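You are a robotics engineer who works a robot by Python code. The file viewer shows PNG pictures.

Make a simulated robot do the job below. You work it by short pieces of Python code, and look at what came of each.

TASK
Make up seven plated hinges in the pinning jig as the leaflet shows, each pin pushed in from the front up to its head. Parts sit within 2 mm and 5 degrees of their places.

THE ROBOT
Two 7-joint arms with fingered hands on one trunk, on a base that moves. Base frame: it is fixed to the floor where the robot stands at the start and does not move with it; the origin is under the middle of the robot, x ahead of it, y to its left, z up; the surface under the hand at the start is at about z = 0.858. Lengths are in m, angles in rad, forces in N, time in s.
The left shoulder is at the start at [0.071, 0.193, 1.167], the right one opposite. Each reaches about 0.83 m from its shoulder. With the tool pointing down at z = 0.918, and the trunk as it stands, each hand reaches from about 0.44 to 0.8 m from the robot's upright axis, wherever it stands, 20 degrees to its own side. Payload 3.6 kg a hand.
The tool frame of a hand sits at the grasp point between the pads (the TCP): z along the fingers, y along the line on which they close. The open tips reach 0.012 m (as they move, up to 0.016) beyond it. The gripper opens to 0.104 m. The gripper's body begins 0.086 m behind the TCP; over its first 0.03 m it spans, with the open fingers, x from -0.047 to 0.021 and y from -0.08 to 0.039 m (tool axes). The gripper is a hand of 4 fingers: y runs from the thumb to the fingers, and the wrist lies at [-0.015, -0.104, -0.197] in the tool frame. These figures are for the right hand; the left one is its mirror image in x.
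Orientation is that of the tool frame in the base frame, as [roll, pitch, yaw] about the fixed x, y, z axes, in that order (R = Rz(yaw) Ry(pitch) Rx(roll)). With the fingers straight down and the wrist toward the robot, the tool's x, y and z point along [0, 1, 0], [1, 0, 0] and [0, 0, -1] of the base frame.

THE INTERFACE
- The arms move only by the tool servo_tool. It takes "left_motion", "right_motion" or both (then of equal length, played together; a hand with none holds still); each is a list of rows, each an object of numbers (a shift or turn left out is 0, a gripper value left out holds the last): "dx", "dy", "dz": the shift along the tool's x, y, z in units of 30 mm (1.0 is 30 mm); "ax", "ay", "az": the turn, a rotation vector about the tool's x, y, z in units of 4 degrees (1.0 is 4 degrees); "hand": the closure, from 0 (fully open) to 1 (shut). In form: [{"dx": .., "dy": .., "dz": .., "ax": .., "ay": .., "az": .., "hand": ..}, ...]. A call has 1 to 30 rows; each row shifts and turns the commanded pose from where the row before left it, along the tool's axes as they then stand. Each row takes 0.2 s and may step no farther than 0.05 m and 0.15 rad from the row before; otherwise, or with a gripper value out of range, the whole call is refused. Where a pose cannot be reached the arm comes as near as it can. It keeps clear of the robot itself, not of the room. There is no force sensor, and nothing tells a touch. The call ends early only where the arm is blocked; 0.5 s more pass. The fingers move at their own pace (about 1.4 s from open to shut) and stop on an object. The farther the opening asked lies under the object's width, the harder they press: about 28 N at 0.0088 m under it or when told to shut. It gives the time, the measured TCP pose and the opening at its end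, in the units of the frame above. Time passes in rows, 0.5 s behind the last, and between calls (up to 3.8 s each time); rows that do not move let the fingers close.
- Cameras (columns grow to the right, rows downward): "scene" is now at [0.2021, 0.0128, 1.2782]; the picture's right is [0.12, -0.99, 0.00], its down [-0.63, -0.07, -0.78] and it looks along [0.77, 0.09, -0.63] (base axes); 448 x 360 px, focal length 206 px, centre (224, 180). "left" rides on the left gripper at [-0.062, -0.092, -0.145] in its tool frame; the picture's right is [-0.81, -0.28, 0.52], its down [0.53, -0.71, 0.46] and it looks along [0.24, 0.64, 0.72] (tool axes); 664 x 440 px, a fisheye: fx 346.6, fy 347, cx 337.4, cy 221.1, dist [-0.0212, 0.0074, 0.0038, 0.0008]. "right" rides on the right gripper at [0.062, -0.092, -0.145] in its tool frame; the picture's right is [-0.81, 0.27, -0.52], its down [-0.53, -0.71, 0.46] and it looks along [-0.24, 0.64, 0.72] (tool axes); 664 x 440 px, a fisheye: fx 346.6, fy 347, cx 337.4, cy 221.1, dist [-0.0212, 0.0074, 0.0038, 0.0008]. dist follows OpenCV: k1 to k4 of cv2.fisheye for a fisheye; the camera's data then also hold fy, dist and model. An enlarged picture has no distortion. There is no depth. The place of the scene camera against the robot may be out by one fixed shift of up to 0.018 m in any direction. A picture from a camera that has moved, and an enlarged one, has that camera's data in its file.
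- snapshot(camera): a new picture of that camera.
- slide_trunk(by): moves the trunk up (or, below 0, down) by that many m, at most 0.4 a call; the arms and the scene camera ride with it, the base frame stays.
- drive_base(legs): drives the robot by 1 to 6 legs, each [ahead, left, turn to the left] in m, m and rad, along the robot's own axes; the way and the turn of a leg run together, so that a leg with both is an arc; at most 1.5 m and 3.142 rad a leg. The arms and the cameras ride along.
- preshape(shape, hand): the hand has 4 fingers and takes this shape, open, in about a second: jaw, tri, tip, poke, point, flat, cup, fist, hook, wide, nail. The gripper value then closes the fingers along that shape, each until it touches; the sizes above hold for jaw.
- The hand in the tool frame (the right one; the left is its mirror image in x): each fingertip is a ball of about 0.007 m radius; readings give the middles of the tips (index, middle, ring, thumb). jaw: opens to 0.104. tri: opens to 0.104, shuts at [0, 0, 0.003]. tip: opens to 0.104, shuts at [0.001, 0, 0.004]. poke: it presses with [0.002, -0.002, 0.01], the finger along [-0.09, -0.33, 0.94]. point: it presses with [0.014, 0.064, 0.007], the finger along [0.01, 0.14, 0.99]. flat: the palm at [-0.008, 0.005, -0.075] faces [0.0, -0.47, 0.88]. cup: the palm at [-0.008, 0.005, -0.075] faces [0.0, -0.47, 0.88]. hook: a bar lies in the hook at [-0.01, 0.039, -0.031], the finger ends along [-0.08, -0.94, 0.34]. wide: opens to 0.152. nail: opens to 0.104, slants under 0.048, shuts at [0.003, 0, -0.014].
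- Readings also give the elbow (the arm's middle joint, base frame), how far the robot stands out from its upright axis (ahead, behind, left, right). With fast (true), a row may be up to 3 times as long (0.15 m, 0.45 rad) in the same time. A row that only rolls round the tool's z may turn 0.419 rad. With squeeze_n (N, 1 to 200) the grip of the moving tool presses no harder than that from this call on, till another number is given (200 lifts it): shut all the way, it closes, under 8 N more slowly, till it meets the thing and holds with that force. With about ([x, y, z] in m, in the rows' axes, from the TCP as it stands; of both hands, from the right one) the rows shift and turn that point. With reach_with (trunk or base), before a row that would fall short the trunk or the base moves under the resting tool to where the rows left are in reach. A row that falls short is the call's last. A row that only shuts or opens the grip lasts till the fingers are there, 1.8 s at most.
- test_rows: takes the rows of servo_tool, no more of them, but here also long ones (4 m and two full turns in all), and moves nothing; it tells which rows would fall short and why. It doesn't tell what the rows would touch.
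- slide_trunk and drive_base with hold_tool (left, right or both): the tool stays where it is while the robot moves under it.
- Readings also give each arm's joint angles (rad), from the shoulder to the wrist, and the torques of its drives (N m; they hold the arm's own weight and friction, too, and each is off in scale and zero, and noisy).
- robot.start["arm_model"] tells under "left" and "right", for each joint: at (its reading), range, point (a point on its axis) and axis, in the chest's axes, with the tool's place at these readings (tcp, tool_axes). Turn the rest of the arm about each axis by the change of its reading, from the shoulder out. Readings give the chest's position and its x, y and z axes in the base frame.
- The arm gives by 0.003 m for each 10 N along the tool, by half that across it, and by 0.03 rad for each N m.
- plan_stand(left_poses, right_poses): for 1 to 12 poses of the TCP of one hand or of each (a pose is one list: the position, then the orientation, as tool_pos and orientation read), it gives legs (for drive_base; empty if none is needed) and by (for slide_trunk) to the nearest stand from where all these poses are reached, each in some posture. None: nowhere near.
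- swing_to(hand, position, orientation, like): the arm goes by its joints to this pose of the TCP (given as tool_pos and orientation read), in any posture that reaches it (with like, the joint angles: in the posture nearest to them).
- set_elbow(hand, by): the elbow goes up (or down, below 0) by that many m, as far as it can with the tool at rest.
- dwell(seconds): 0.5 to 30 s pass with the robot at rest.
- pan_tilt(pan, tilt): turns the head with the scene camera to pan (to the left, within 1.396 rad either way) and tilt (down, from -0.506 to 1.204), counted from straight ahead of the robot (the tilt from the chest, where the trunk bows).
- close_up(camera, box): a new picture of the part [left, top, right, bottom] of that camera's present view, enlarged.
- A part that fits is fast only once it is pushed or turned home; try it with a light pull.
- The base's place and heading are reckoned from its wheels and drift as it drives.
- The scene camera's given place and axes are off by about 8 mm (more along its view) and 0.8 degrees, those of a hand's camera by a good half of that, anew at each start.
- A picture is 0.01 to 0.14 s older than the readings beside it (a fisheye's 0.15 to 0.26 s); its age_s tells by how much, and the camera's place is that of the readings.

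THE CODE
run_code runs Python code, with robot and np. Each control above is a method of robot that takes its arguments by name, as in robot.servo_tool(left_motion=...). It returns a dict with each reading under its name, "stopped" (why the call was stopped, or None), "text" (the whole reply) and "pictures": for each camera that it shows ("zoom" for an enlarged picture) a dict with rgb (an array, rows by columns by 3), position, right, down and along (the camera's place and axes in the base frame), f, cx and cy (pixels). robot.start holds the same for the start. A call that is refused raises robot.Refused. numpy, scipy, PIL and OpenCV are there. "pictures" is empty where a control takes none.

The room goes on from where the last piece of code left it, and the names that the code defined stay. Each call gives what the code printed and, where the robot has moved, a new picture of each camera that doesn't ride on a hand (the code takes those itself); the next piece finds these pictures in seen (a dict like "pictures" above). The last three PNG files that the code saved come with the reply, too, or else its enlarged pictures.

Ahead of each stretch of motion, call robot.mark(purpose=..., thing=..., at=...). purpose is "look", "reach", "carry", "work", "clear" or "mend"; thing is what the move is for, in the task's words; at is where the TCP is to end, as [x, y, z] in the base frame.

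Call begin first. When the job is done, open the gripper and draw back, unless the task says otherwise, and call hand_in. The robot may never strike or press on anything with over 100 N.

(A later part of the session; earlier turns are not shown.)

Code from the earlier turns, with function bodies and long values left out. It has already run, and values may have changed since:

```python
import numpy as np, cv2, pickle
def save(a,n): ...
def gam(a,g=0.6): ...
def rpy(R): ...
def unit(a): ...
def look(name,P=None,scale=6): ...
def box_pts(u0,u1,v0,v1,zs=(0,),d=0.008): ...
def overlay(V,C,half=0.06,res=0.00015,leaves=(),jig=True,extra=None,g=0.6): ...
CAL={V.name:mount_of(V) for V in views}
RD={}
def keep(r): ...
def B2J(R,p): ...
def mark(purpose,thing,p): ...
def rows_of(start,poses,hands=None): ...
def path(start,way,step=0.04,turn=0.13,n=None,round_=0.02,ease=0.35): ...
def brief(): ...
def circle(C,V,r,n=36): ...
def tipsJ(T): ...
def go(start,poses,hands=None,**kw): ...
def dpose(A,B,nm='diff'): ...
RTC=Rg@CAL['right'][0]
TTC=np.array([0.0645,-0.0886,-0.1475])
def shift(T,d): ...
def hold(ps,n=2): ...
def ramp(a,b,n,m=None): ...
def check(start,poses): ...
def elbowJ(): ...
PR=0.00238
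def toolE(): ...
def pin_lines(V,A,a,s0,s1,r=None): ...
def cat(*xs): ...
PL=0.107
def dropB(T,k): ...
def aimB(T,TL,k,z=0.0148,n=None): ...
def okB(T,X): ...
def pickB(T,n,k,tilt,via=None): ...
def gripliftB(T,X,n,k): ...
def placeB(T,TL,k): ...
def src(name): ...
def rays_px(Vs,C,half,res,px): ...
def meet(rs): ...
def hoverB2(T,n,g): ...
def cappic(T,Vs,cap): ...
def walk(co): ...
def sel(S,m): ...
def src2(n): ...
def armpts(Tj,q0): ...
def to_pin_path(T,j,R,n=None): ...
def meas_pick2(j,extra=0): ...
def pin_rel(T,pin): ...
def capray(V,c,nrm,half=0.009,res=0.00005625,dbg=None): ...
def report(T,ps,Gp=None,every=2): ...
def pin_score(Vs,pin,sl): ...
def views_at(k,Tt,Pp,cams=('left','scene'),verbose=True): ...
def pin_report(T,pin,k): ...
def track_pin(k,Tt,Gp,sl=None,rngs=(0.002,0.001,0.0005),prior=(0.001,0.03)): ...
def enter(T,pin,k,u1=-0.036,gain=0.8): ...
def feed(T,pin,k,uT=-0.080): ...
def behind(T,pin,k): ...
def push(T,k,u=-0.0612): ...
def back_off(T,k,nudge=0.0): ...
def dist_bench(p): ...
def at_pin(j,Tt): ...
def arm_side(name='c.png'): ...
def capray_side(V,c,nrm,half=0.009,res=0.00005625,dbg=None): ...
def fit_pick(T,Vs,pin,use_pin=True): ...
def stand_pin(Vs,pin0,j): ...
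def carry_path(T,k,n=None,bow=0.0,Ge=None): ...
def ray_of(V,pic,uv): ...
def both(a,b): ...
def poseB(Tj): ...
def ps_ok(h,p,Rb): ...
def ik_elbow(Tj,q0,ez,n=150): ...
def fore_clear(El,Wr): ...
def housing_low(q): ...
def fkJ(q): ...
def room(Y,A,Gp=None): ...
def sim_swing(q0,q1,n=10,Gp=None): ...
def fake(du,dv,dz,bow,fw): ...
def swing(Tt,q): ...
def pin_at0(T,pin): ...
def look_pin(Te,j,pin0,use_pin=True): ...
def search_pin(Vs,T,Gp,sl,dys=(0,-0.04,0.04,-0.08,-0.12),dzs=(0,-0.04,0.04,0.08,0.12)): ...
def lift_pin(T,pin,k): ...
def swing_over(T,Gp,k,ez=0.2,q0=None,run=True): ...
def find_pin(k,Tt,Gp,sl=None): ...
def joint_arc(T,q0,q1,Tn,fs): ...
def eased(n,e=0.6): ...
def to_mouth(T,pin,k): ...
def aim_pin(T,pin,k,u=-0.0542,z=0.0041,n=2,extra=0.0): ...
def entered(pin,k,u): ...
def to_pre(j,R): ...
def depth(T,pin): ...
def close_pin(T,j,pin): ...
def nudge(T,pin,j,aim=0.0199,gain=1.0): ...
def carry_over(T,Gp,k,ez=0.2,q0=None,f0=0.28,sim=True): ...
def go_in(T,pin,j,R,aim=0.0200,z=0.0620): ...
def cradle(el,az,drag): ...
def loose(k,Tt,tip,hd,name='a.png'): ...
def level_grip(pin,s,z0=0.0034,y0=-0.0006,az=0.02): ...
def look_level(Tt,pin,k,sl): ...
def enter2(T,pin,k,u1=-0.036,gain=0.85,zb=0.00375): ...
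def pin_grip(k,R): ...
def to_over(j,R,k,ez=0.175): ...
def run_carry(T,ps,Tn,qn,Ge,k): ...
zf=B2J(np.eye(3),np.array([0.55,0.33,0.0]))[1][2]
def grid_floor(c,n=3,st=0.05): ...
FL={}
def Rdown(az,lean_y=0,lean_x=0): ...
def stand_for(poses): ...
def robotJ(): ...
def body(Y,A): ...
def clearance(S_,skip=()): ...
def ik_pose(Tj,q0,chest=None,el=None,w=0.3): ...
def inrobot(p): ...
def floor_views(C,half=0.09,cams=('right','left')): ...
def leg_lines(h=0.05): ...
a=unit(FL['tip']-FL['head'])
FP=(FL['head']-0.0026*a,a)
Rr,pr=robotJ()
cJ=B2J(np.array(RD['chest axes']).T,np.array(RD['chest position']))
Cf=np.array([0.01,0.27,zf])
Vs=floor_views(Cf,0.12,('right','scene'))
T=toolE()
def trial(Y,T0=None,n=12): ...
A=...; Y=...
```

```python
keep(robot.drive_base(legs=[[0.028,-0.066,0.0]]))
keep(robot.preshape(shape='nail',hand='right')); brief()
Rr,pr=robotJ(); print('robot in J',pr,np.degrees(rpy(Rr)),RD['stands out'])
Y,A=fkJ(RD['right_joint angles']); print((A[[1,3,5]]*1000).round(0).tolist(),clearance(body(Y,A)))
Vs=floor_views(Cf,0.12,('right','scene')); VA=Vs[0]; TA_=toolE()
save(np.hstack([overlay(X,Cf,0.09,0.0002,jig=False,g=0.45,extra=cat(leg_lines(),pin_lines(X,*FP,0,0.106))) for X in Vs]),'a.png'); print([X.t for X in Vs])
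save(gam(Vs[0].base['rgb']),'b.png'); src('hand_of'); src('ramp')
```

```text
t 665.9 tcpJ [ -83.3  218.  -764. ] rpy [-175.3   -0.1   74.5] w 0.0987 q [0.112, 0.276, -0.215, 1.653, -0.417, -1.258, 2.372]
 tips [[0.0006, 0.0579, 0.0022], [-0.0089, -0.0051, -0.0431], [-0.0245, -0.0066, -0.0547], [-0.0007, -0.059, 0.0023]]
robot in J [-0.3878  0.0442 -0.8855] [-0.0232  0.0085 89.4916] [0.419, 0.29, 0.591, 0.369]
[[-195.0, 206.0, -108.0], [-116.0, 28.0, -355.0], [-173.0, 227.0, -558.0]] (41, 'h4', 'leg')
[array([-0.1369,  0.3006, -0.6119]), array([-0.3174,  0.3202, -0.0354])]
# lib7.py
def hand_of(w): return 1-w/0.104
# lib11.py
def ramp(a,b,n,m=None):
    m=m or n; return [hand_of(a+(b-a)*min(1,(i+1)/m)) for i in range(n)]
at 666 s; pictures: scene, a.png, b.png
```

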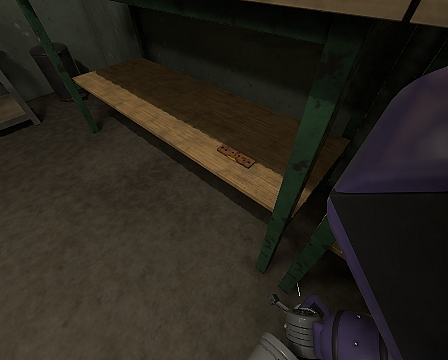

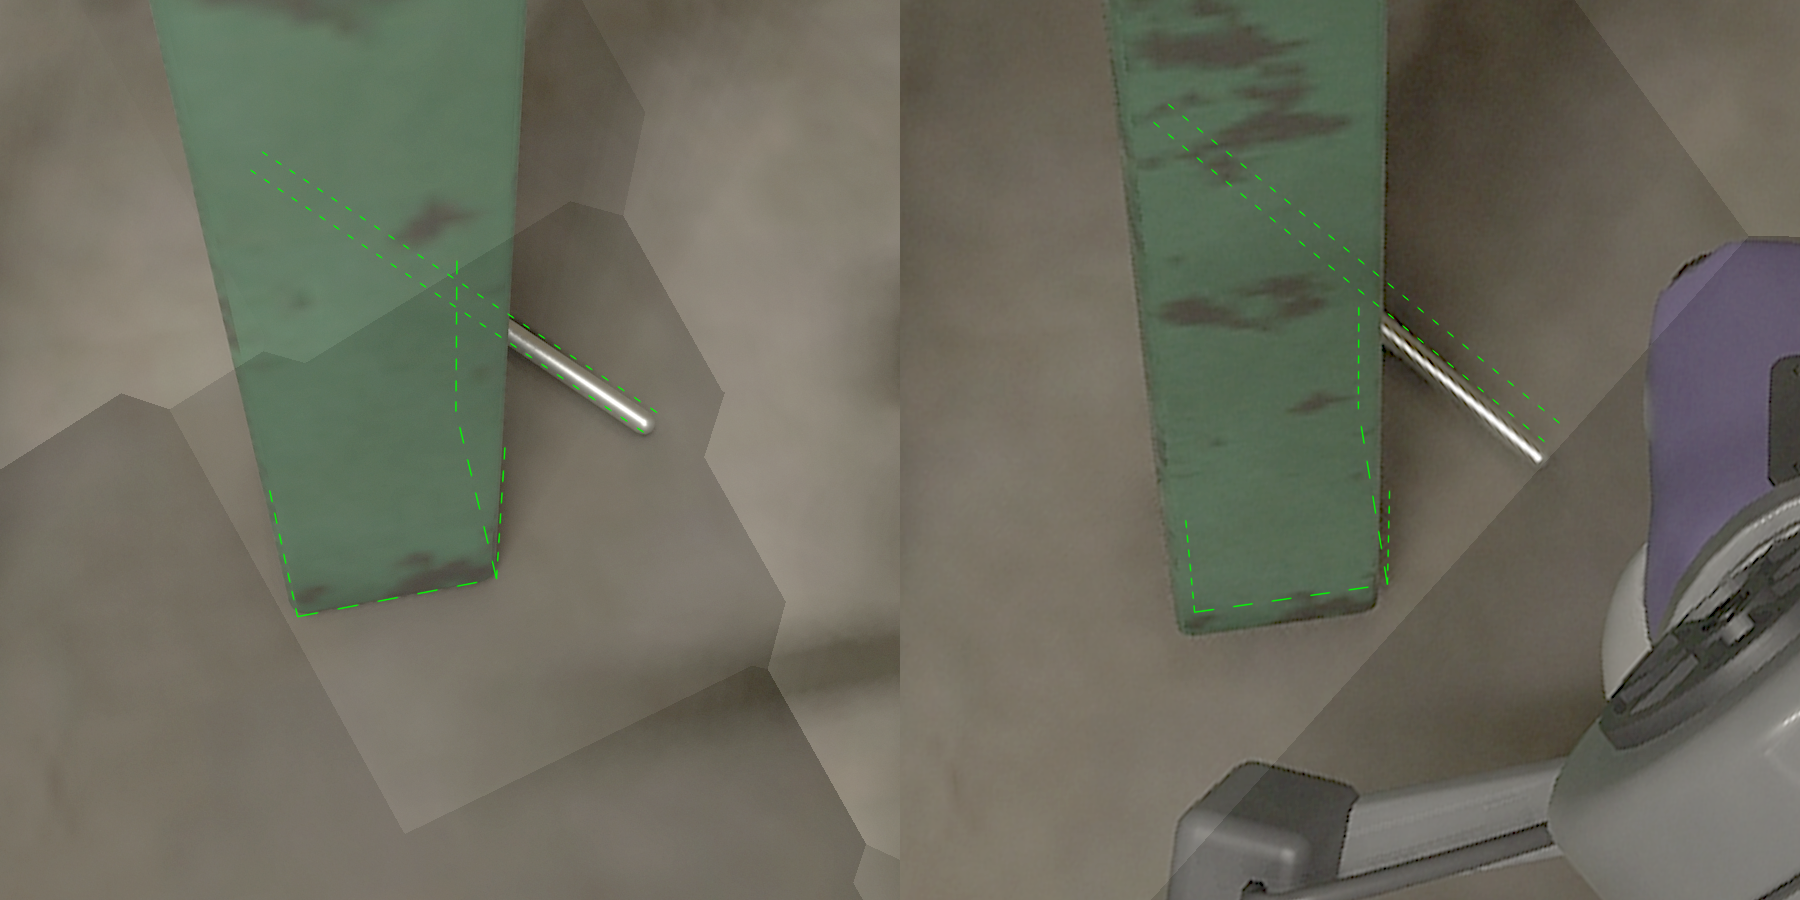

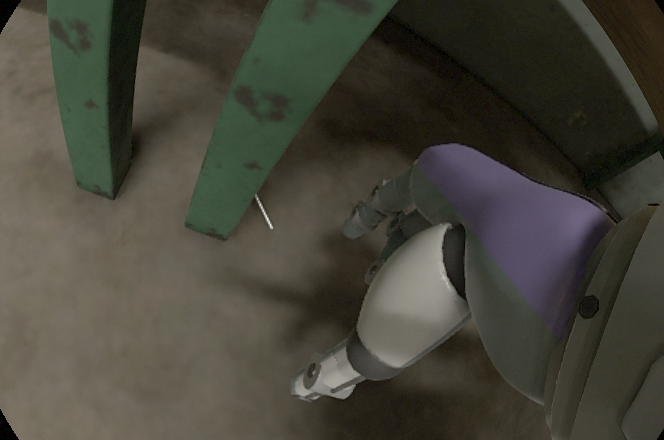

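```python
Rn=Rdown(-12,6,2); ua=-FP[1]; Pn=FL['tip']+0.012*ua; Pn[2]=zf
Tpin=(Rn,Pn+[0,0,0.007]-Rn@[0.002,0,-0.014])
Th=(Rn,Tpin[1]+[-0.016,-0.02,0.042])
T=toolE()
for Y in (Th,Tpin,shift(Tpin,[0,0,-0.003])):
    q,e,m,A=ik_pose(Y,np.array(RD['right_joint angles']),el=np.array([-0.16,-0.1,zf+0.45])); print((Y[1]*1000).round(1),q.round(2),round(e,4),round(np.linalg.norm(A[5]-A[1]),4),clearance(body(Y,A),skip=[('h4','leg')]))
ps=hold(path(T,[Th],n=7,ease=0.7),3); assert check(T,ps+path(Th,[shift(Tpin,[0,0,0.015]),shift(Tpin,[0,0,-0.003])],n=6))
mark('mend','pinch the dropped pin by its free end',Tpin[1])
go(T,ps,ramp(0.104,0.022,len(ps),7),squeeze_n=200); brief(); print('elbow',elbowJ())
def floor_look(C,half=0.05,extra_pin=None,name='a.png',cams=('right','scene'),res=None):
    T=toolE(); tp=tipsJ(T); P_=np.vstack([box_pts(C[0]-half,C[0]+half,C[1]-half,C[1]+half,(zf,zf+0.02)),box_pts(-0.02,0.02,-0.02,0.02,(-0.01,0.01))+tp[[0,3]].mean(0)])
    Vs=[look(c,P_) for c in cams]; Vs[0].R=T[0]@RTC; Vs[0].t=T[1]+T[0]@TTC
    res=res or half/450
    save(np.hstack([overlay(X,C,half,res,jig=False,g=0.45,extra=cat(leg_lines(),pin_lines(X,*(extra_pin or FP),0,0.106),*[circle(tp[i],X,r) for i,r in((0,.0068),(3,.0075))])) for X in Vs]),name); return T,Vs
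Cf=np.array([0.0,0.225,zf+0.015]); T,Vs=floor_look(Cf,0.06); save(gam(Vs[0].base['rgb']),'b.png'); print((tipsJ(T)[[0,3]]-[0,0,zf])*1000)
```

```text
[  -0.4  217.2 -850.5] [ 0.33  0.12  0.13  1.02 -0.76 -0.68  2.38] 0.0 0.5519 (31, 'h1', 'leg')
[  15.6  237.2 -892.5] [ 0.62  0.16  0.11  0.49 -1.03 -0.52  2.7 ] 0.0 0.5962 (8, 'h6', 'leg')
[  15.6  237.2 -895.5] [ 0.66  0.16  0.1   0.42 -1.09 -0.5   2.77] 0.0 0.5992 (8, 'h6', 'leg')
t 669.1 tcpJ [   0.3  216.1 -849.1] rpy [-177.9   -6.1   77.9] w 0.0226 q [0.319, 0.29, -0.187, 1.054, -0.593, -0.815, 2.583]
 tips [[0.003, 0.0189, -0.0138], [-0.0094, -0.0041, -0.047], [-0.0245, -0.0066, -0.0547], [0.0018, -0.0183, -0.0153]]
elbow [-0.1098  0.0856 -0.3839]
[[ 19.8088 213.7594  47.7476]
 [-16.7971 220.1034  50.4488]]
at 669 s; pictures: scene, a.png, b.png
```

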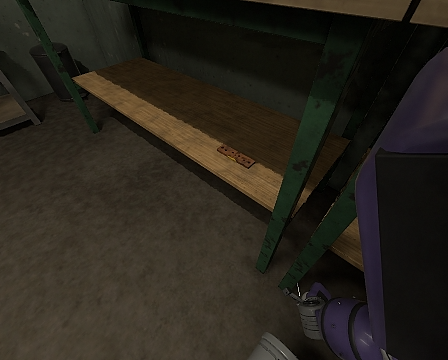

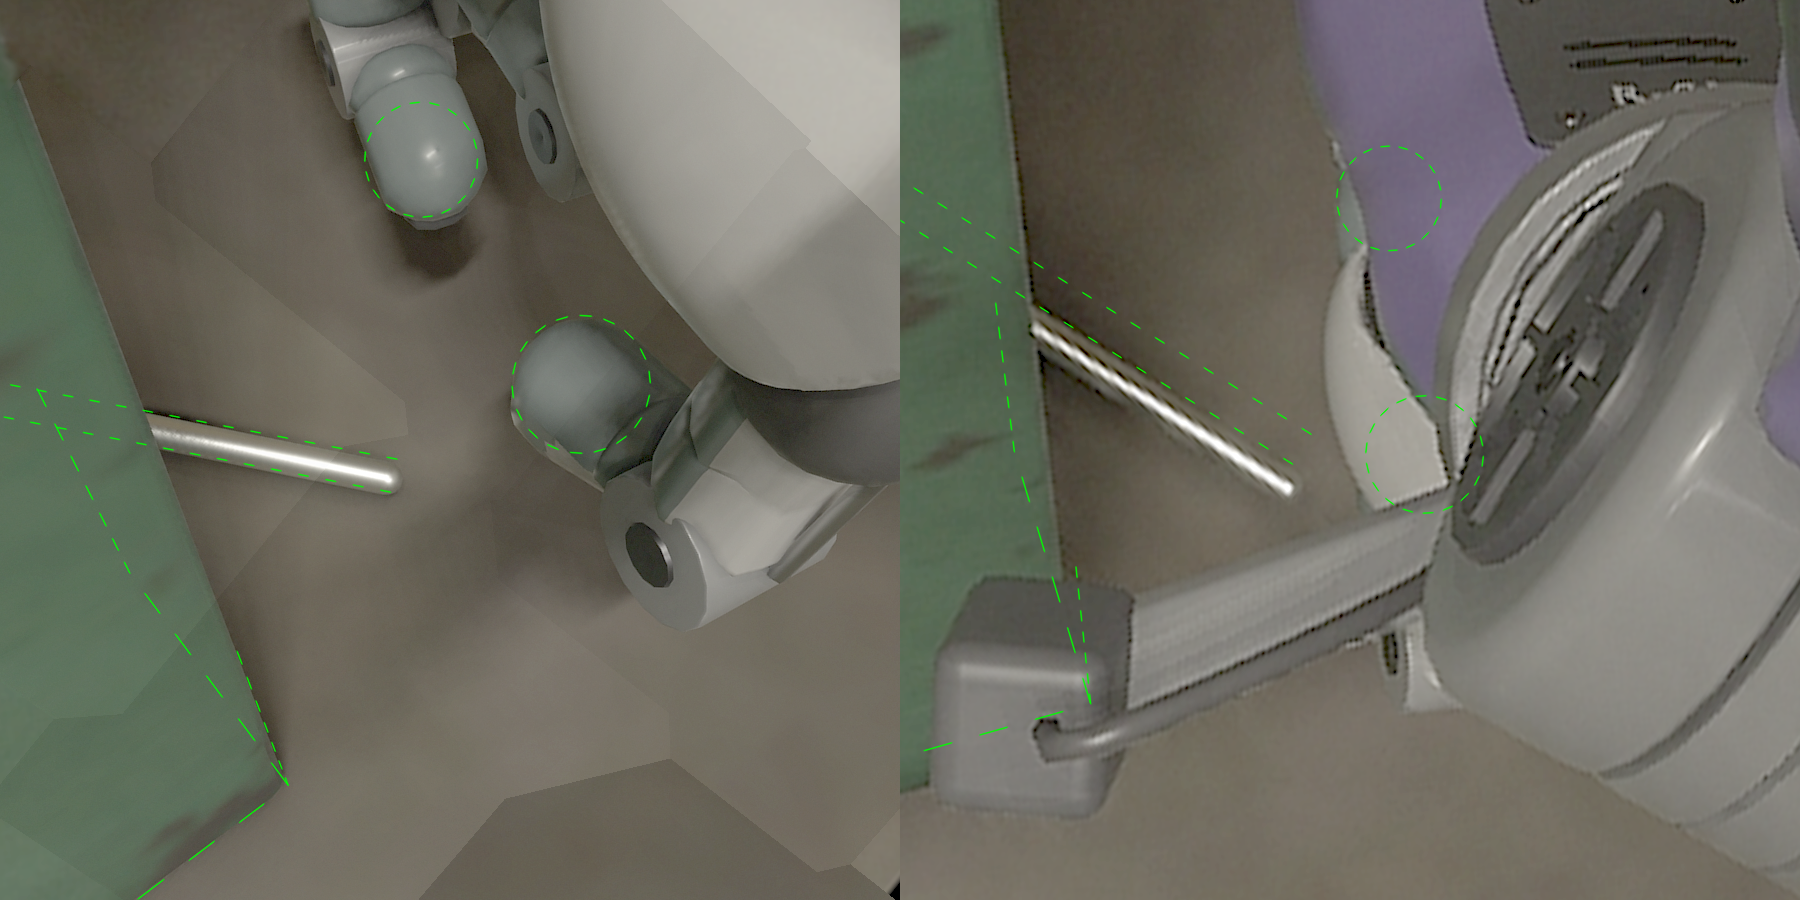

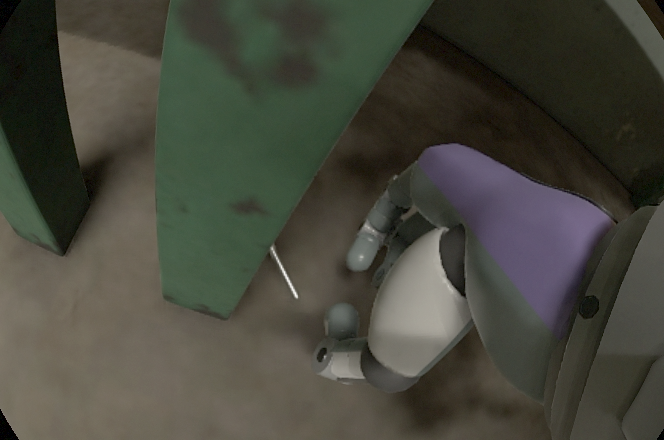

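```python
V=Vs[0]
def in_tool_plane(V,T,C,half,res,px,x):
    (o,d),=rays_px([V],C,half,res,[px]); o=T[0].T@(o-T[1]); d=T[0].T@d; return o+d*(x-o[0])/d[0]
print('thumb cap',in_tool_plane(V,T,Cf,0.06,0.06/450,(648,554),0.0102)*1000,'index cap',in_tool_plane(V,T,Cf,0.06,0.06/450,(329,60),0.0112)*1000)
r1=rays_px([V],Cf,0.06,0.06/450,[(388,480)])[0]
VA.R=TA_[0]@RTC; VA.t=TA_[1]+TA_[0]@TTC
print('tip on floor plane',(r1[0]+r1[1]*(zf+0.0024-r1[0][2])/r1[1][2]-[0,0,zf])*1000)
r2=rays_px([V],Cf,0.06,0.06/450,[(160,433)])[0]; p2=r2[0]+r2[1]*(zf+0.0026-r2[0][2])/r2[1][2]; p1=r1[0]+r1[1]*(zf+0.0024-r1[0][2])/r1[1][2]; print(np.degrees(np.arctan2(*(p2-p1)[[1,0]])))
Cc=np.array([-0.01,0.255,zf])
save(np.hstack([overlay(X,Cc,0.04,0.0001,jig=False,g=0.45,extra=cat(leg_lines(),circle(FL['tip'],X,0.0024))) for X in (VA,V)]),'a.png')
tp=tipsJ(T); V.cover(robot,box_pts(-0.03,0.03,-0.02,0.02,(-0.012,0.012))+tp[[0,3]].mean(0),6)
save(np.hstack([overlay(V,c,0.02,0.00005,jig=False,g=0.45) for c in tp[[0,3]]]),'b.png')
```

```text
thumb cap [ 10.2    -43.2316 -25.5604] index cap [ 11.2     27.8476 -24.8394]
tip on floor plane [  6.6549 230.8232   2.4   ]
38.96597841021639
at 669 s; pictures: a.png, b.png
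```

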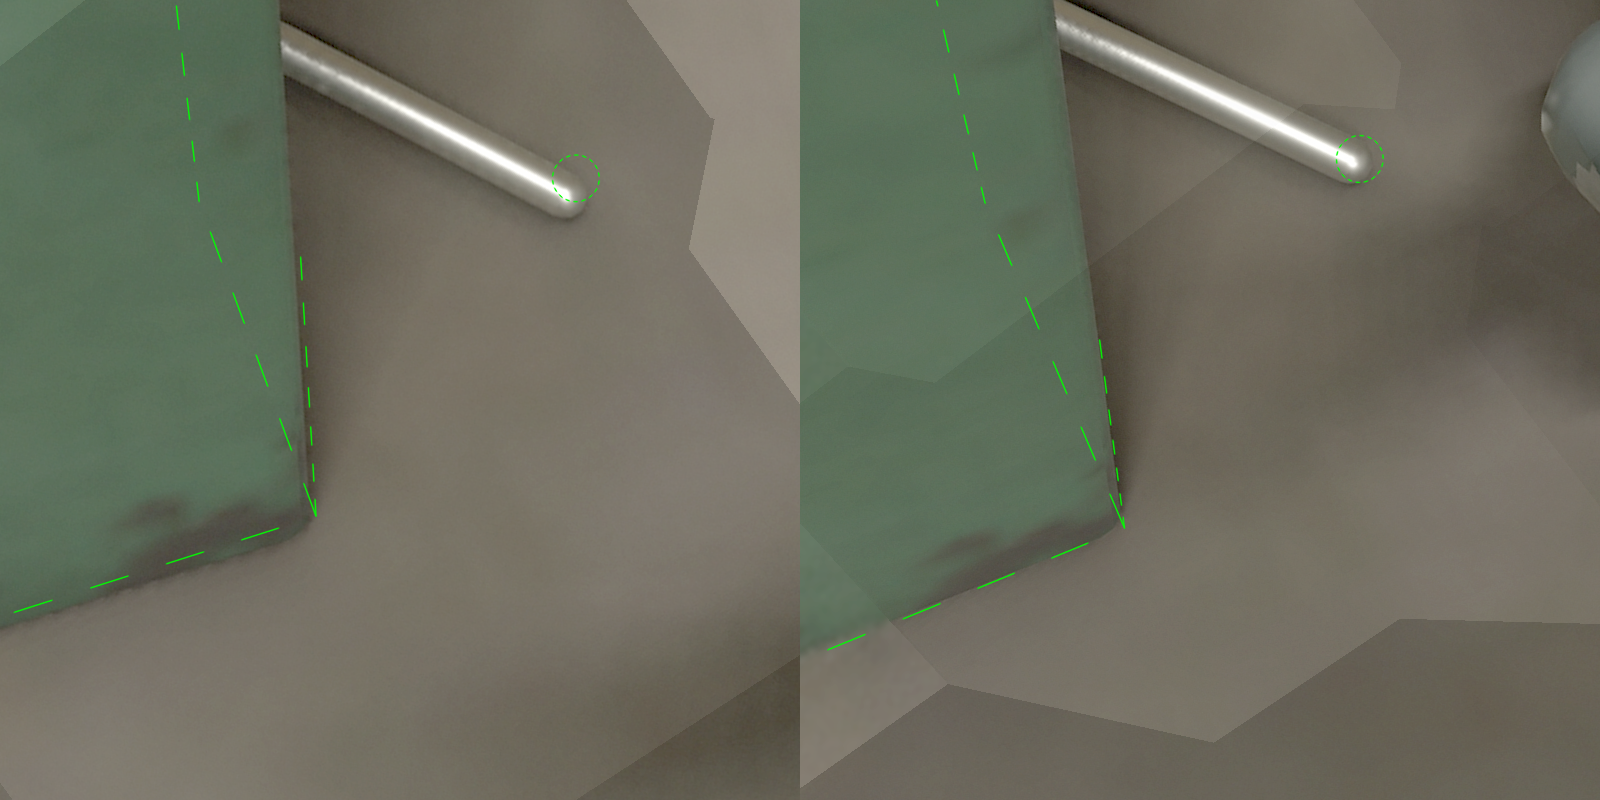

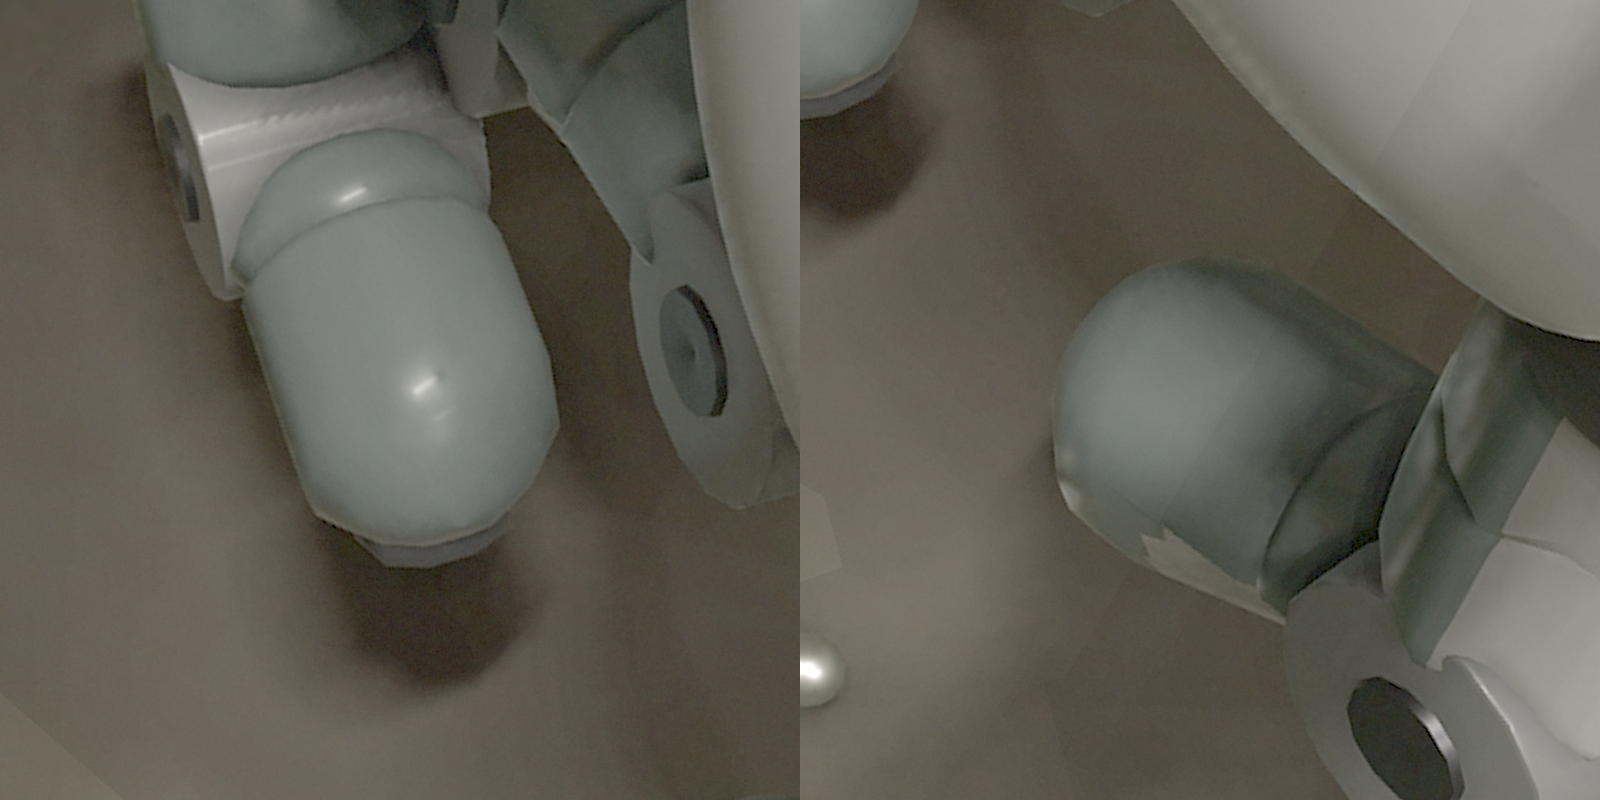

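```python
tipF=np.array([0.0064,0.2308,zf+0.0024]); ua=np.array([np.cos(np.radians(39.4)),np.sin(np.radians(39.4)),0]); FP=(tipF+ua*(PL-PR),-ua)
Rn=Rdown(-12,6,1); Pn=tipF+0.0115*ua; Pn[2]=zf
NM=np.array([0.0024,0.0003,-0.0145])
Tpin=(Rn,Pn+[0,0,0.0075]-Rn@NM)
q,e,m,A=ik_pose(shift(Tpin,[0,0,-0.003]),np.array(RD['right_joint angles']),el=np.array([-0.12,-0.1,zf+0.45])); print(q.round(2),round(e,4),round(np.linalg.norm(A[5]-A[1]),4),clearance(body(Tpin,A),skip=[('h4','leg')]))
ps=hold(path(T,[shift(Tpin,[-0.001,-0.002,0.018]),Tpin],n=7,round_=0.01,ease=0.9),4); assert check(T,ps)
tq0=RD['right_joint torques']
go(T,ps); brief(); print('elbow',elbowJ(),tq0,RD['right_joint torques'],RD['chest position']); dpose(toolE(),Tpin,'err')
Cf=Pn+[0,0,0.005]; T,Vs=floor_look(Cf,0.045); save(gam(Vs[0].base['rgb']),'b.png'); print((tipsJ(T)[[0,3]]-[0,0,zf])*1000)
```

```text
[ 0.67  0.18 -0.03  0.38 -1.03 -0.54  2.84] 0.0 0.6002 (9, 'h6', 'leg')
t 671.4 tcpJ [  14.   237.6 -890.2] rpy [-178.8   -5.9   78. ] w 0.0227 q [0.59, 0.239, -0.22, 0.572, -0.756, -0.642, 2.758]
 tips [[0.003, 0.0189, -0.0138], [-0.0094, -0.0041, -0.047], [-0.0245, -0.0066, -0.0547], [0.0018, -0.0183, -0.0153]]
elbow [-0.1263  0.1624 -0.4123] [-3.8, 4.33, 1.42, 1.78, -0.41, -0.28, 0.15] [-1.37, 4.37, 0.93, 0.99, -0.28, -0.48, 0.09] [0.1033, 0.3543, 0.7896]
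err [-0.28  0.35  0.44] [-0.07  0.17  0.05]
[[ 33.3703 235.3045   6.9318]
 [ -3.2799 241.6149   9.0464]]
at 671 s; pictures: scene, a.png, b.png
```

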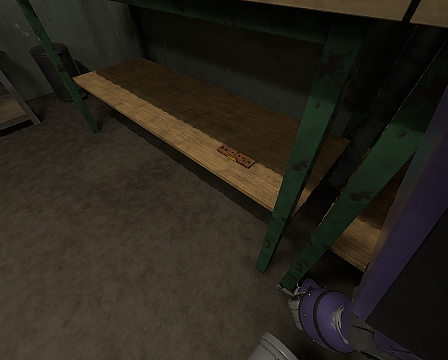

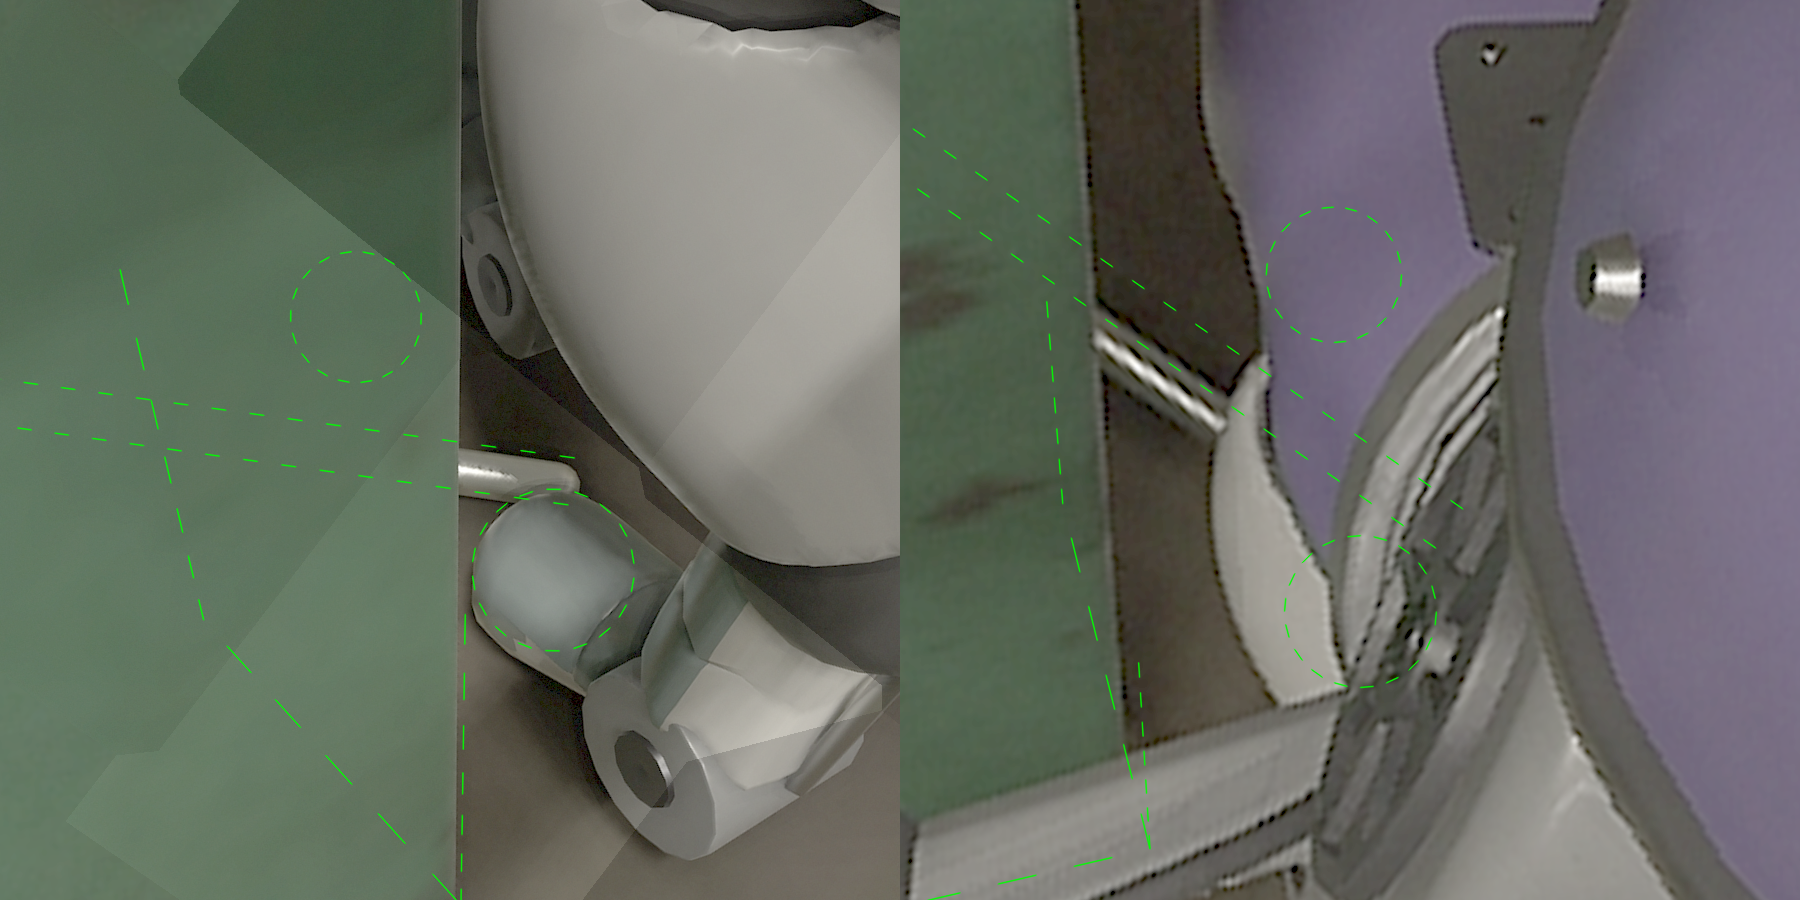

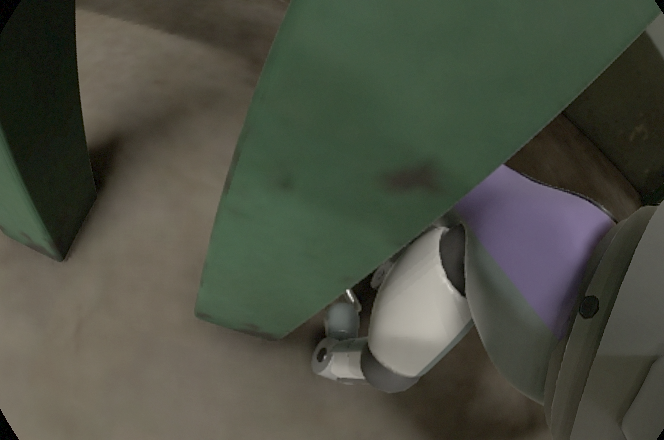

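```python
T1=shift(T,[0.0006,0.0003,-0.0030])
assert check(T,[T1])
go(T,[T1]*3); brief(); print(RD['right_joint torques']); dpose(toolE(),T1,'err')
go(T1,[T1]*3,[1.0,None,None],squeeze_n=5); brief(); print(RD['right_joint torques']); dpose(toolE(),T1,'err')
T,Vs=floor_look(Cf,0.045); save(gam(Vs[0].base['rgb']),'b.png'); print((tipsJ(T)[[0,3]]-[0,0,zf])*1000)
```

```text
t 672.2 tcpJ [  15.5  238.5 -892.9] rpy [-178.9   -5.9   78. ] w 0.0228 q [0.618, 0.236, -0.229, 0.515, -0.782, -0.62, 2.794]
 tips [[0.003, 0.0178, -0.0142], [-0.0094, -0.0041, -0.047], [-0.0245, -0.0066, -0.0547], [0.0018, -0.0183, -0.0153]]
[-0.78, 2.84, 0.7, 0.33, -0.16, -0.18, 0.06]
err [0.93 0.67 0.29] [-0.01 -0.06 -0.01]
t 674.5 tcpJ [  15.6  237.2 -893.9] rpy [-178.8   -5.9   78. ] w 0.0033 q [0.62, 0.236, -0.23, 0.511, -0.784, -0.618, 2.796]
 tips [[0.0047, 0.0061, -0.0153], [-0.0093, -0.0048, -0.0544], [-0.0253, -0.007, -0.063], [0.0027, -0.0088, -0.016]]
[-0.46, 3.71, 0.59, 0.27, -0.29, -0.35, 0.13]
err [ 1.02 -0.65 -0.71] [0. 0. 0.]
[[ 22.8184 239.0795   5.1446]
 [  7.8251 240.1182   5.9341]]
at 675 s; pictures: scene, a.png, b.png
```

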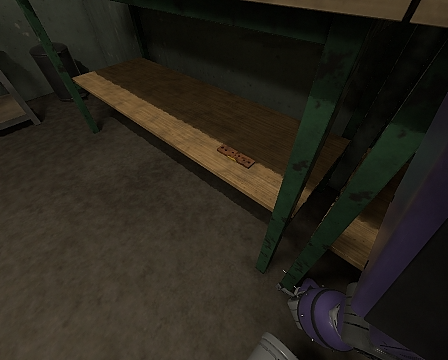

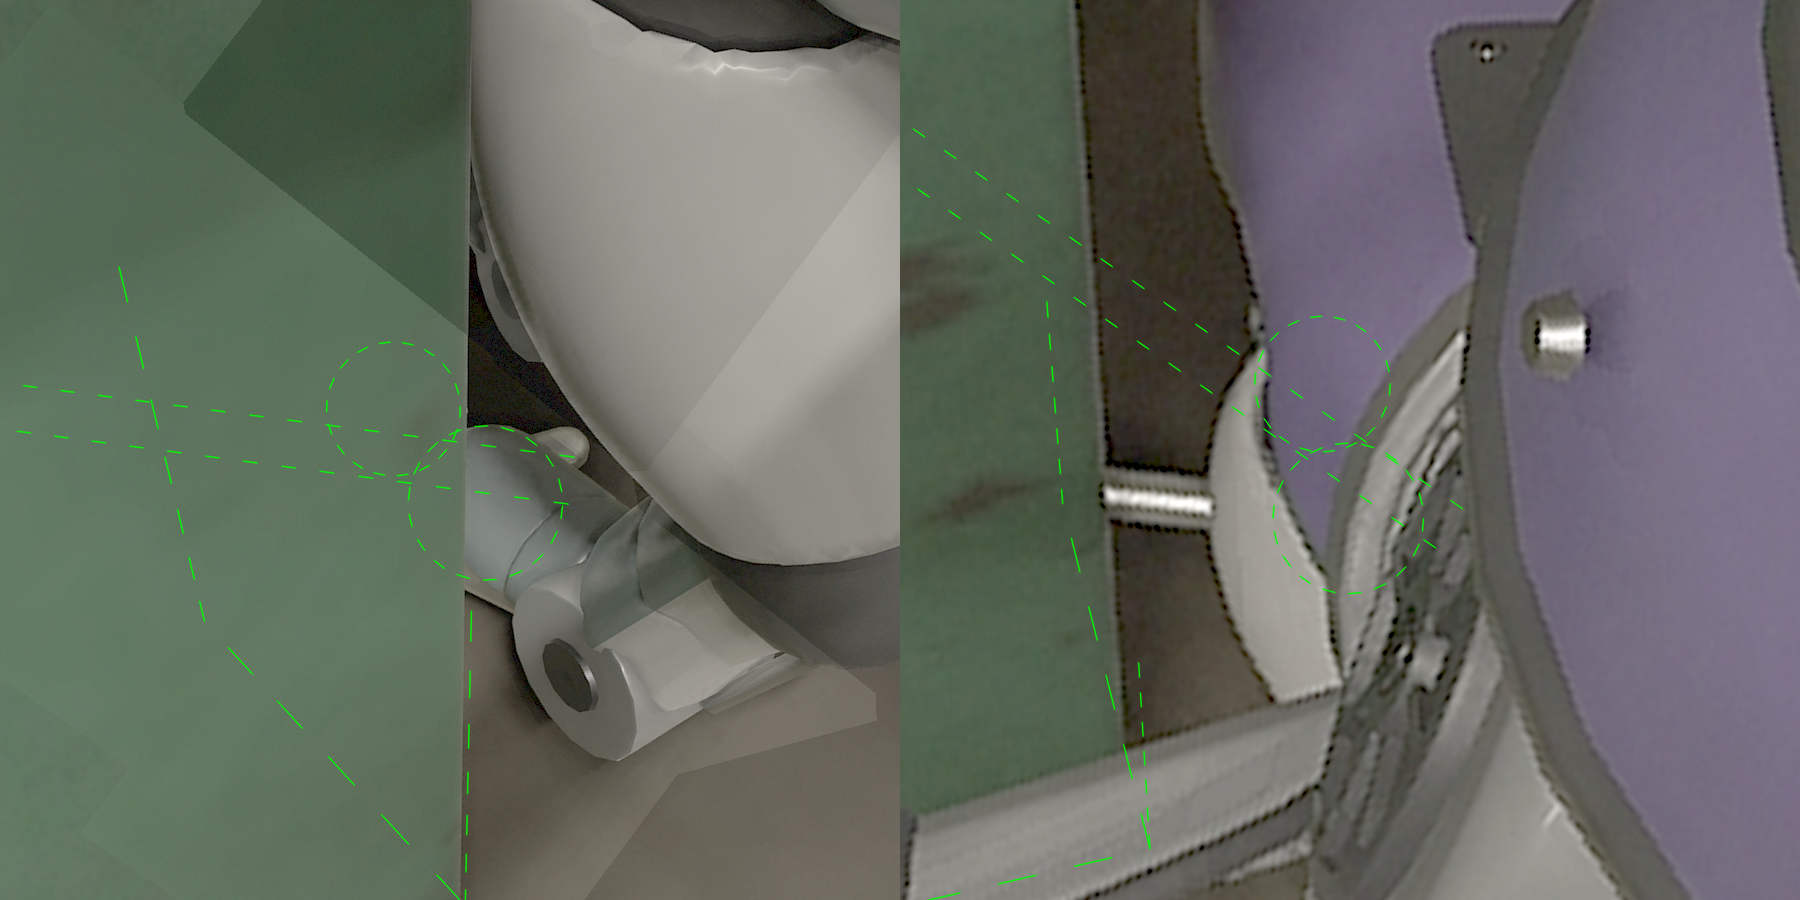

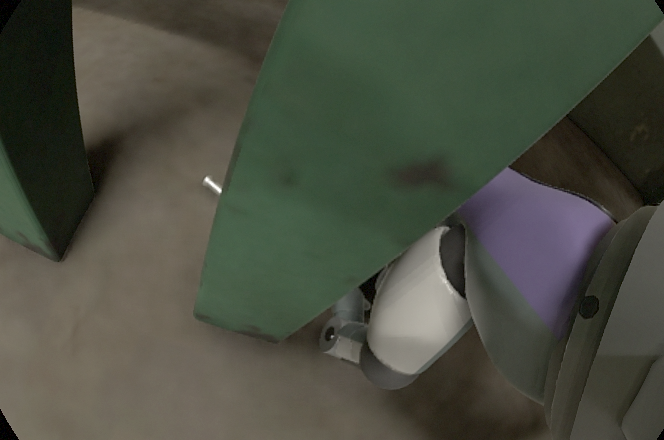

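```python
Te=(Rn,np.array([-0.012,0.112,T[1][2]+0.006]))
way=[shift(T,[-0.0003,-0.003,0.005]),(Rn,np.array([0.009,0.17,T[1][2]+0.006])),Te]
ps=hold([shift(T,[0,-0.0005,0.003])]+path(shift(T,[0,-0.0005,0.003]),way,n=10,round_=0.012,ease=0.8),3); assert check(T,ps)
mark('mend','draw the dropped pin clear of the bench leg',Te[1])
go(T,ps); brief(); print('elbow',elbowJ())
Cf=np.array([-0.001,0.155,zf+0.003]); ug=unit(np.array([0.26,0.966,0])); gp=np.array([-0.012,0.114,zf+0.006])
T,Vs=floor_look(Cf,0.07,extra_pin=(gp+0.094*ug-[0,0,0.003],-ug)); save(gam(Vs[0].base['rgb']),'b.png'); print((tipsJ(T)[[0,3]]-[0,0,zf])*1000)
```

```text
right hand would fall short: row 10 (row 10: joint 7 at its end (1 is at the shoulder); short by 0.004 m and 0.0 rad; another posture of the arm reaches the last pose; with reach_with the robot looks for a place from which the rows are in reach)
right fingertips at the last pose, as now bent (base frame): [[0.456, 0.191, 0.013], [0.44, 0.18, 0.052], [0.43, 0.166, 0.058], [0.442, 0.197, 0.014]]
Traceback (most recent call last):
  File "code330", line 3, in <module>
    ps=hold([shift(T,[0,-0.0005,0.003])]+path(shift(T,[0,-0.0005,0.003]),way,n=10,round_=0.012,ease=0.8),3); assert check(T,ps)
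                                                                                                                    ~~~~~^^^^^^
AssertionError
at 675 s; pictures: scene
```

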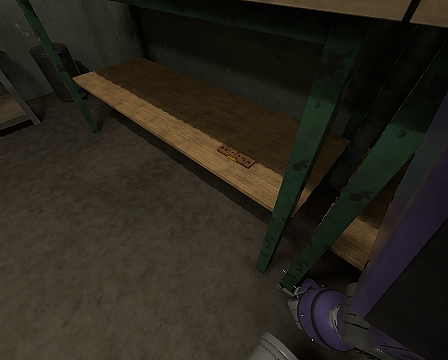

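```python
G0=T[0]@[0.0037,-0.0013,-0.0155]+T[1]; print((G0-[0,0,zf])*1000)
def at_pinch(R_,p): return R_,np.array(p)-R_@[0.0037,-0.0013,-0.0155]
for az,ly,lx,pe in ((-12,0,1,(-0.012,0.115)),(-20,0,1,(-0.022,0.12)),(-25,0,1,(-0.03,0.122))):
    Te=at_pinch(Rdown(az,ly,lx),[pe[0],pe[1],G0[2]+0.006]); Tm=at_pinch(Rdown(-12,5,1),[0.009,0.185,G0[2]+0.006])
    ps=[shift(T,[0,-0.0005,0.003])]+path(shift(T,[0,-0.0005,0.003]),[shift(T,[-0.0003,-0.003,0.005]),Tm,Te],n=10,round_=0.012,ease=0.8)
    ud=np.array([-np.sin(np.radians(az)),np.cos(np.radians(az)),0]); Tr=at_pinch(Rdown(az,0,1),np.r_[pe,G0[2]-0.002]+0.043*ud)
    Td=shift(Te,[0,0,-0.005]); more=[Td,shift(Te,[0,0,0.005])]+path(shift(Te,[0,0,0.005]),[shift(Tr,[0,0,0.008]),Tr],n=4)
    q,e,m,A=ik_pose(Tr,np.array(RD['right_joint angles']),el=np.array([-0.12,-0.1,zf+0.45]))
    print(az,check(T,ps),check(T,ps+more),q.round(2),round(np.linalg.norm(A[5]-A[1]),4),clearance(body(Tr,A)))
```

```text
[ 15.3709 239.6043   5.3891]
-12 True True [ 0.55  0.16 -0.05  0.42 -1.   -0.55  2.82] 0.599 (42, 'h1', 'leg')
-20 True True [ 0.56  0.16 -0.05  0.46 -0.8  -0.61  2.75] 0.5974 (30, 'h1', 'leg')
-25 True True [ 0.56  0.16 -0.06  0.48 -0.69 -0.65  2.73] 0.5967 (25, 'h1', 'leg')
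at 675 s; pictures: scene
```

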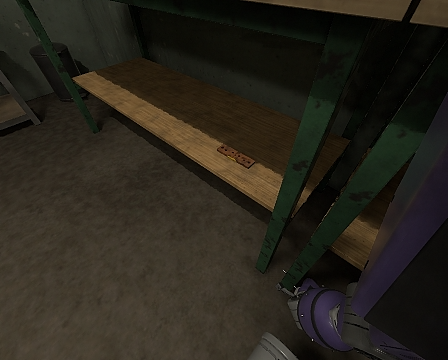

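```python
az=-20; pe=(-0.022,0.12)
Te=at_pinch(Rdown(az,0,1),[pe[0],pe[1],G0[2]+0.006]); Tm=at_pinch(Rdown(-12,5,1),[0.007,0.18,G0[2]+0.006])
ps=hold([shift(T,[0,-0.0005,0.003])]+path(shift(T,[0,-0.0005,0.003]),[shift(T,[-0.0003,-0.003,0.005]),Tm,Te],n=10,round_=0.012,ease=0.8),3); assert check(T,ps)
mark('mend','draw the dropped pin clear of the bench leg',Te[1])
go(T,ps); brief(); print('elbow',elbowJ())
ug=unit(np.array([0.34,0.94,0])); gp=np.array([pe[0],pe[1],zf+0.006]); Cf=gp+0.04*ug
T,Vs=floor_look(Cf,0.07,extra_pin=(gp+0.094*ug-[0,0,0.003],-ug)); save(gam(Vs[0].base['rgb']),'b.png'); print((tipsJ(T)[[0,3]]-[0,0,zf])*1000)
```

```text
t 677.5 tcpJ [ -22.7  116.  -887.2] rpy [-179.4   -0.2   70.1] w 0.0004 q [0.4, 0.197, -0.22, 0.661, -0.688, -0.709, 2.822]
 tips [[0.0039, 0.005, -0.0137], [-0.009, -0.0032, -0.0534], [-0.0248, -0.0063, -0.0622], [0.0019, -0.0094, -0.0146]]
elbow [-0.1413  0.1044 -0.3992]
[[-16.2976 117.7712   9.9424]
 [-30.511  120.778   10.9951]]
at 678 s; pictures: scene, a.png, b.png
```

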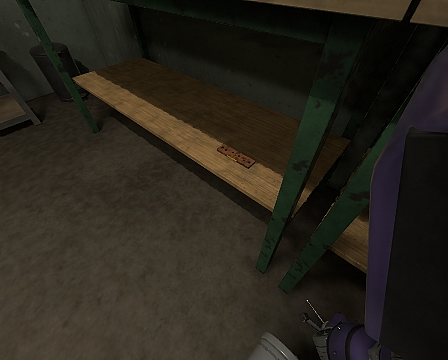

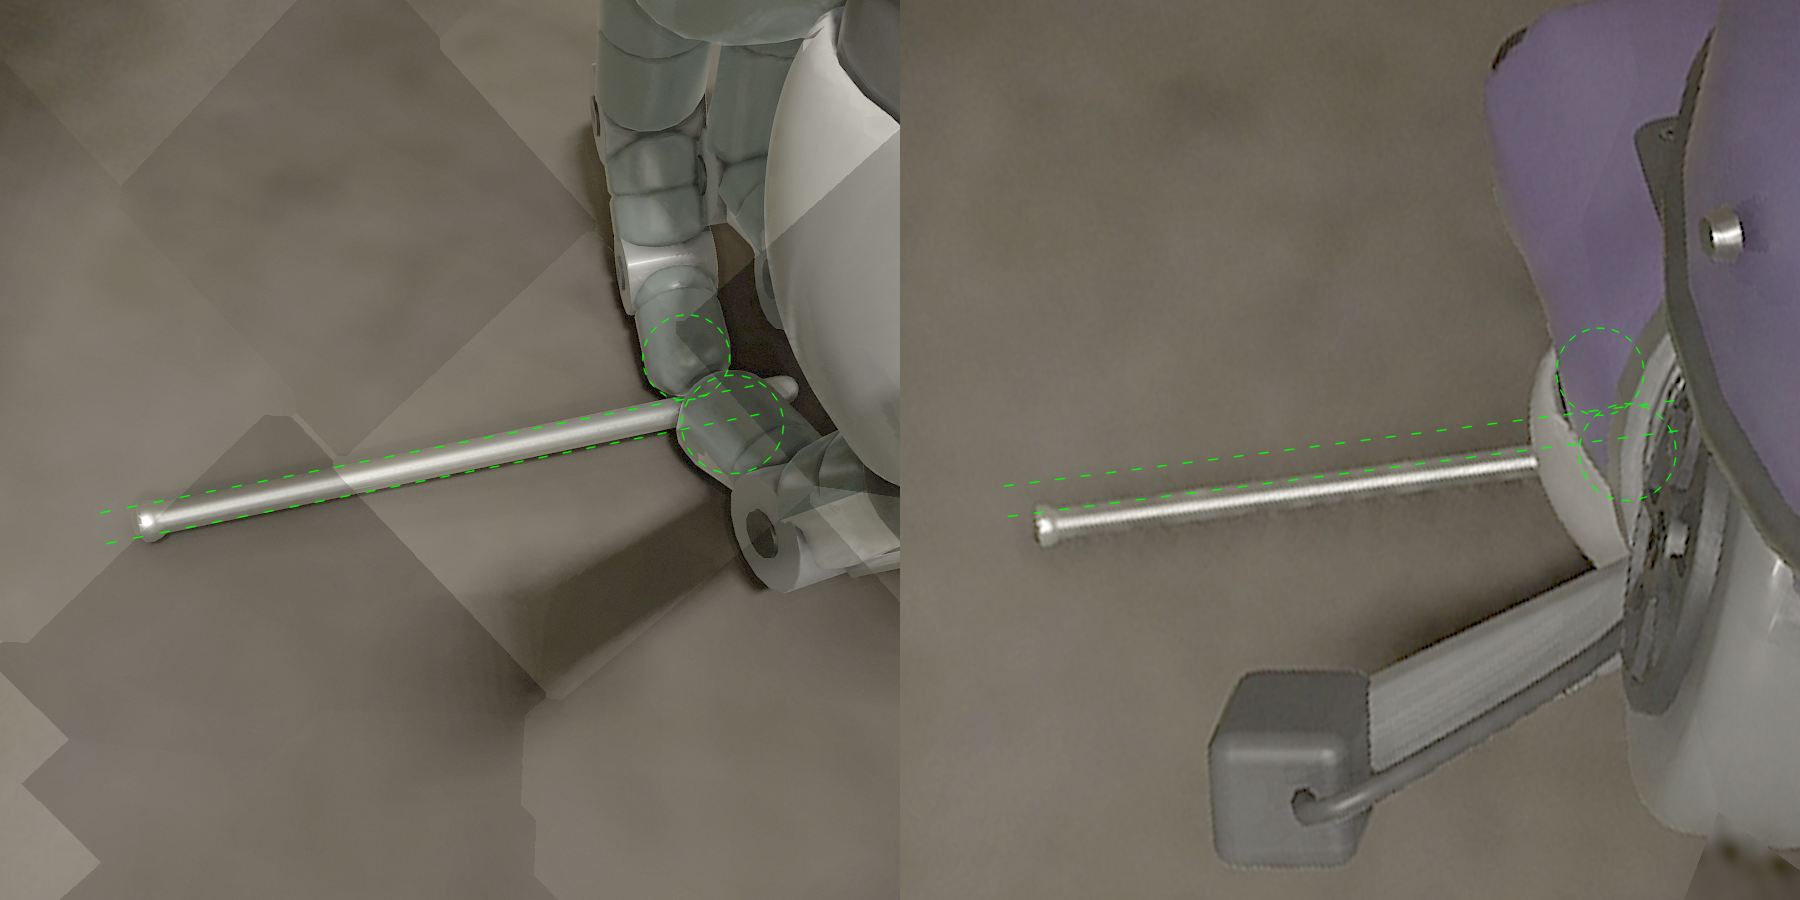

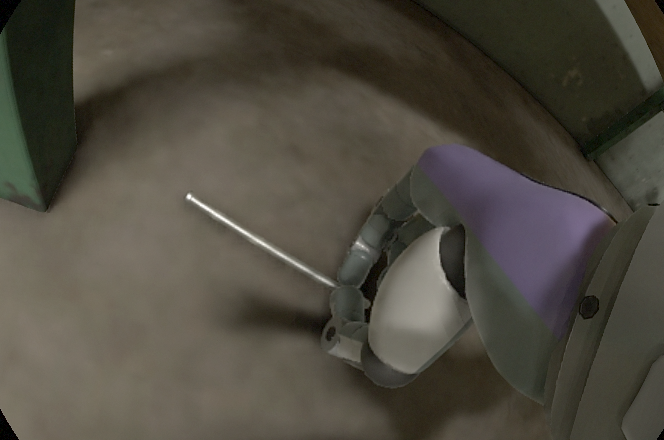

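```python
V=Vs[0]
def on_plane(r,z): return r[0]+r[1]*(z-r[0][2])/r[1][2]
rh=rays_px([V],Cf,0.07,0.07/450,[(150,521)])[0]; rt=rays_px([V],Cf,0.07,0.07/450,[(784,390)])[0]
for dz in (0,-0.002):
    hd=on_plane(rh,zf+0.0033+dz)
    for zt in (0.0024,0.005,0.008):
        tp_=on_plane(rt,zf+zt+dz); print(dz,zt,((hd-[0,0,zf])*1000).round(1),((tp_-[0,0,zf])*1000).round(1),round(np.linalg.norm(hd-tp_)*1000,1),'tool',(T[0].T@(hd-T[1])*1000).round(1),(T[0].T@(tp_-T[1])*1000).round(1))
```

```text
0 0.0024 [  7.  201.9   3.3] [-26.8 103.6   2.4] 104.0 tool [90.9 -1.6 -6.6] [-13.    0.1  -6.2]
0 0.005 [  7.  201.9   3.3] [-27.8 105.4   5. ] 102.6 tool [90.9 -1.6 -6.6] [-11.6  -1.5  -8.7]
0 0.008 [  7.  201.9   3.3] [-28.9 107.6   8. ] 101.1 tool [90.9 -1.6 -6.6] [-10.   -3.4 -11.7]
-0.002 0.0024 [  8.2 201.9   1.3] [-26.  102.1   0.4] 105.4 tool [91.3 -0.4 -4.6] [-14.1   1.3  -4.2]
-0.002 0.005 [  8.2 201.9   1.3] [-27. 104.   3.] 104.0 tool [91.3 -0.4 -4.6] [-12.7  -0.3  -6.8]
-0.002 0.008 [  8.2 201.9   1.3] [-28.2 106.1   6. ] 102.5 tool [91.3 -0.4 -4.6] [-11.1  -2.2  -9.7]
at 678 s; pictures: none, as the robot has not moved
```

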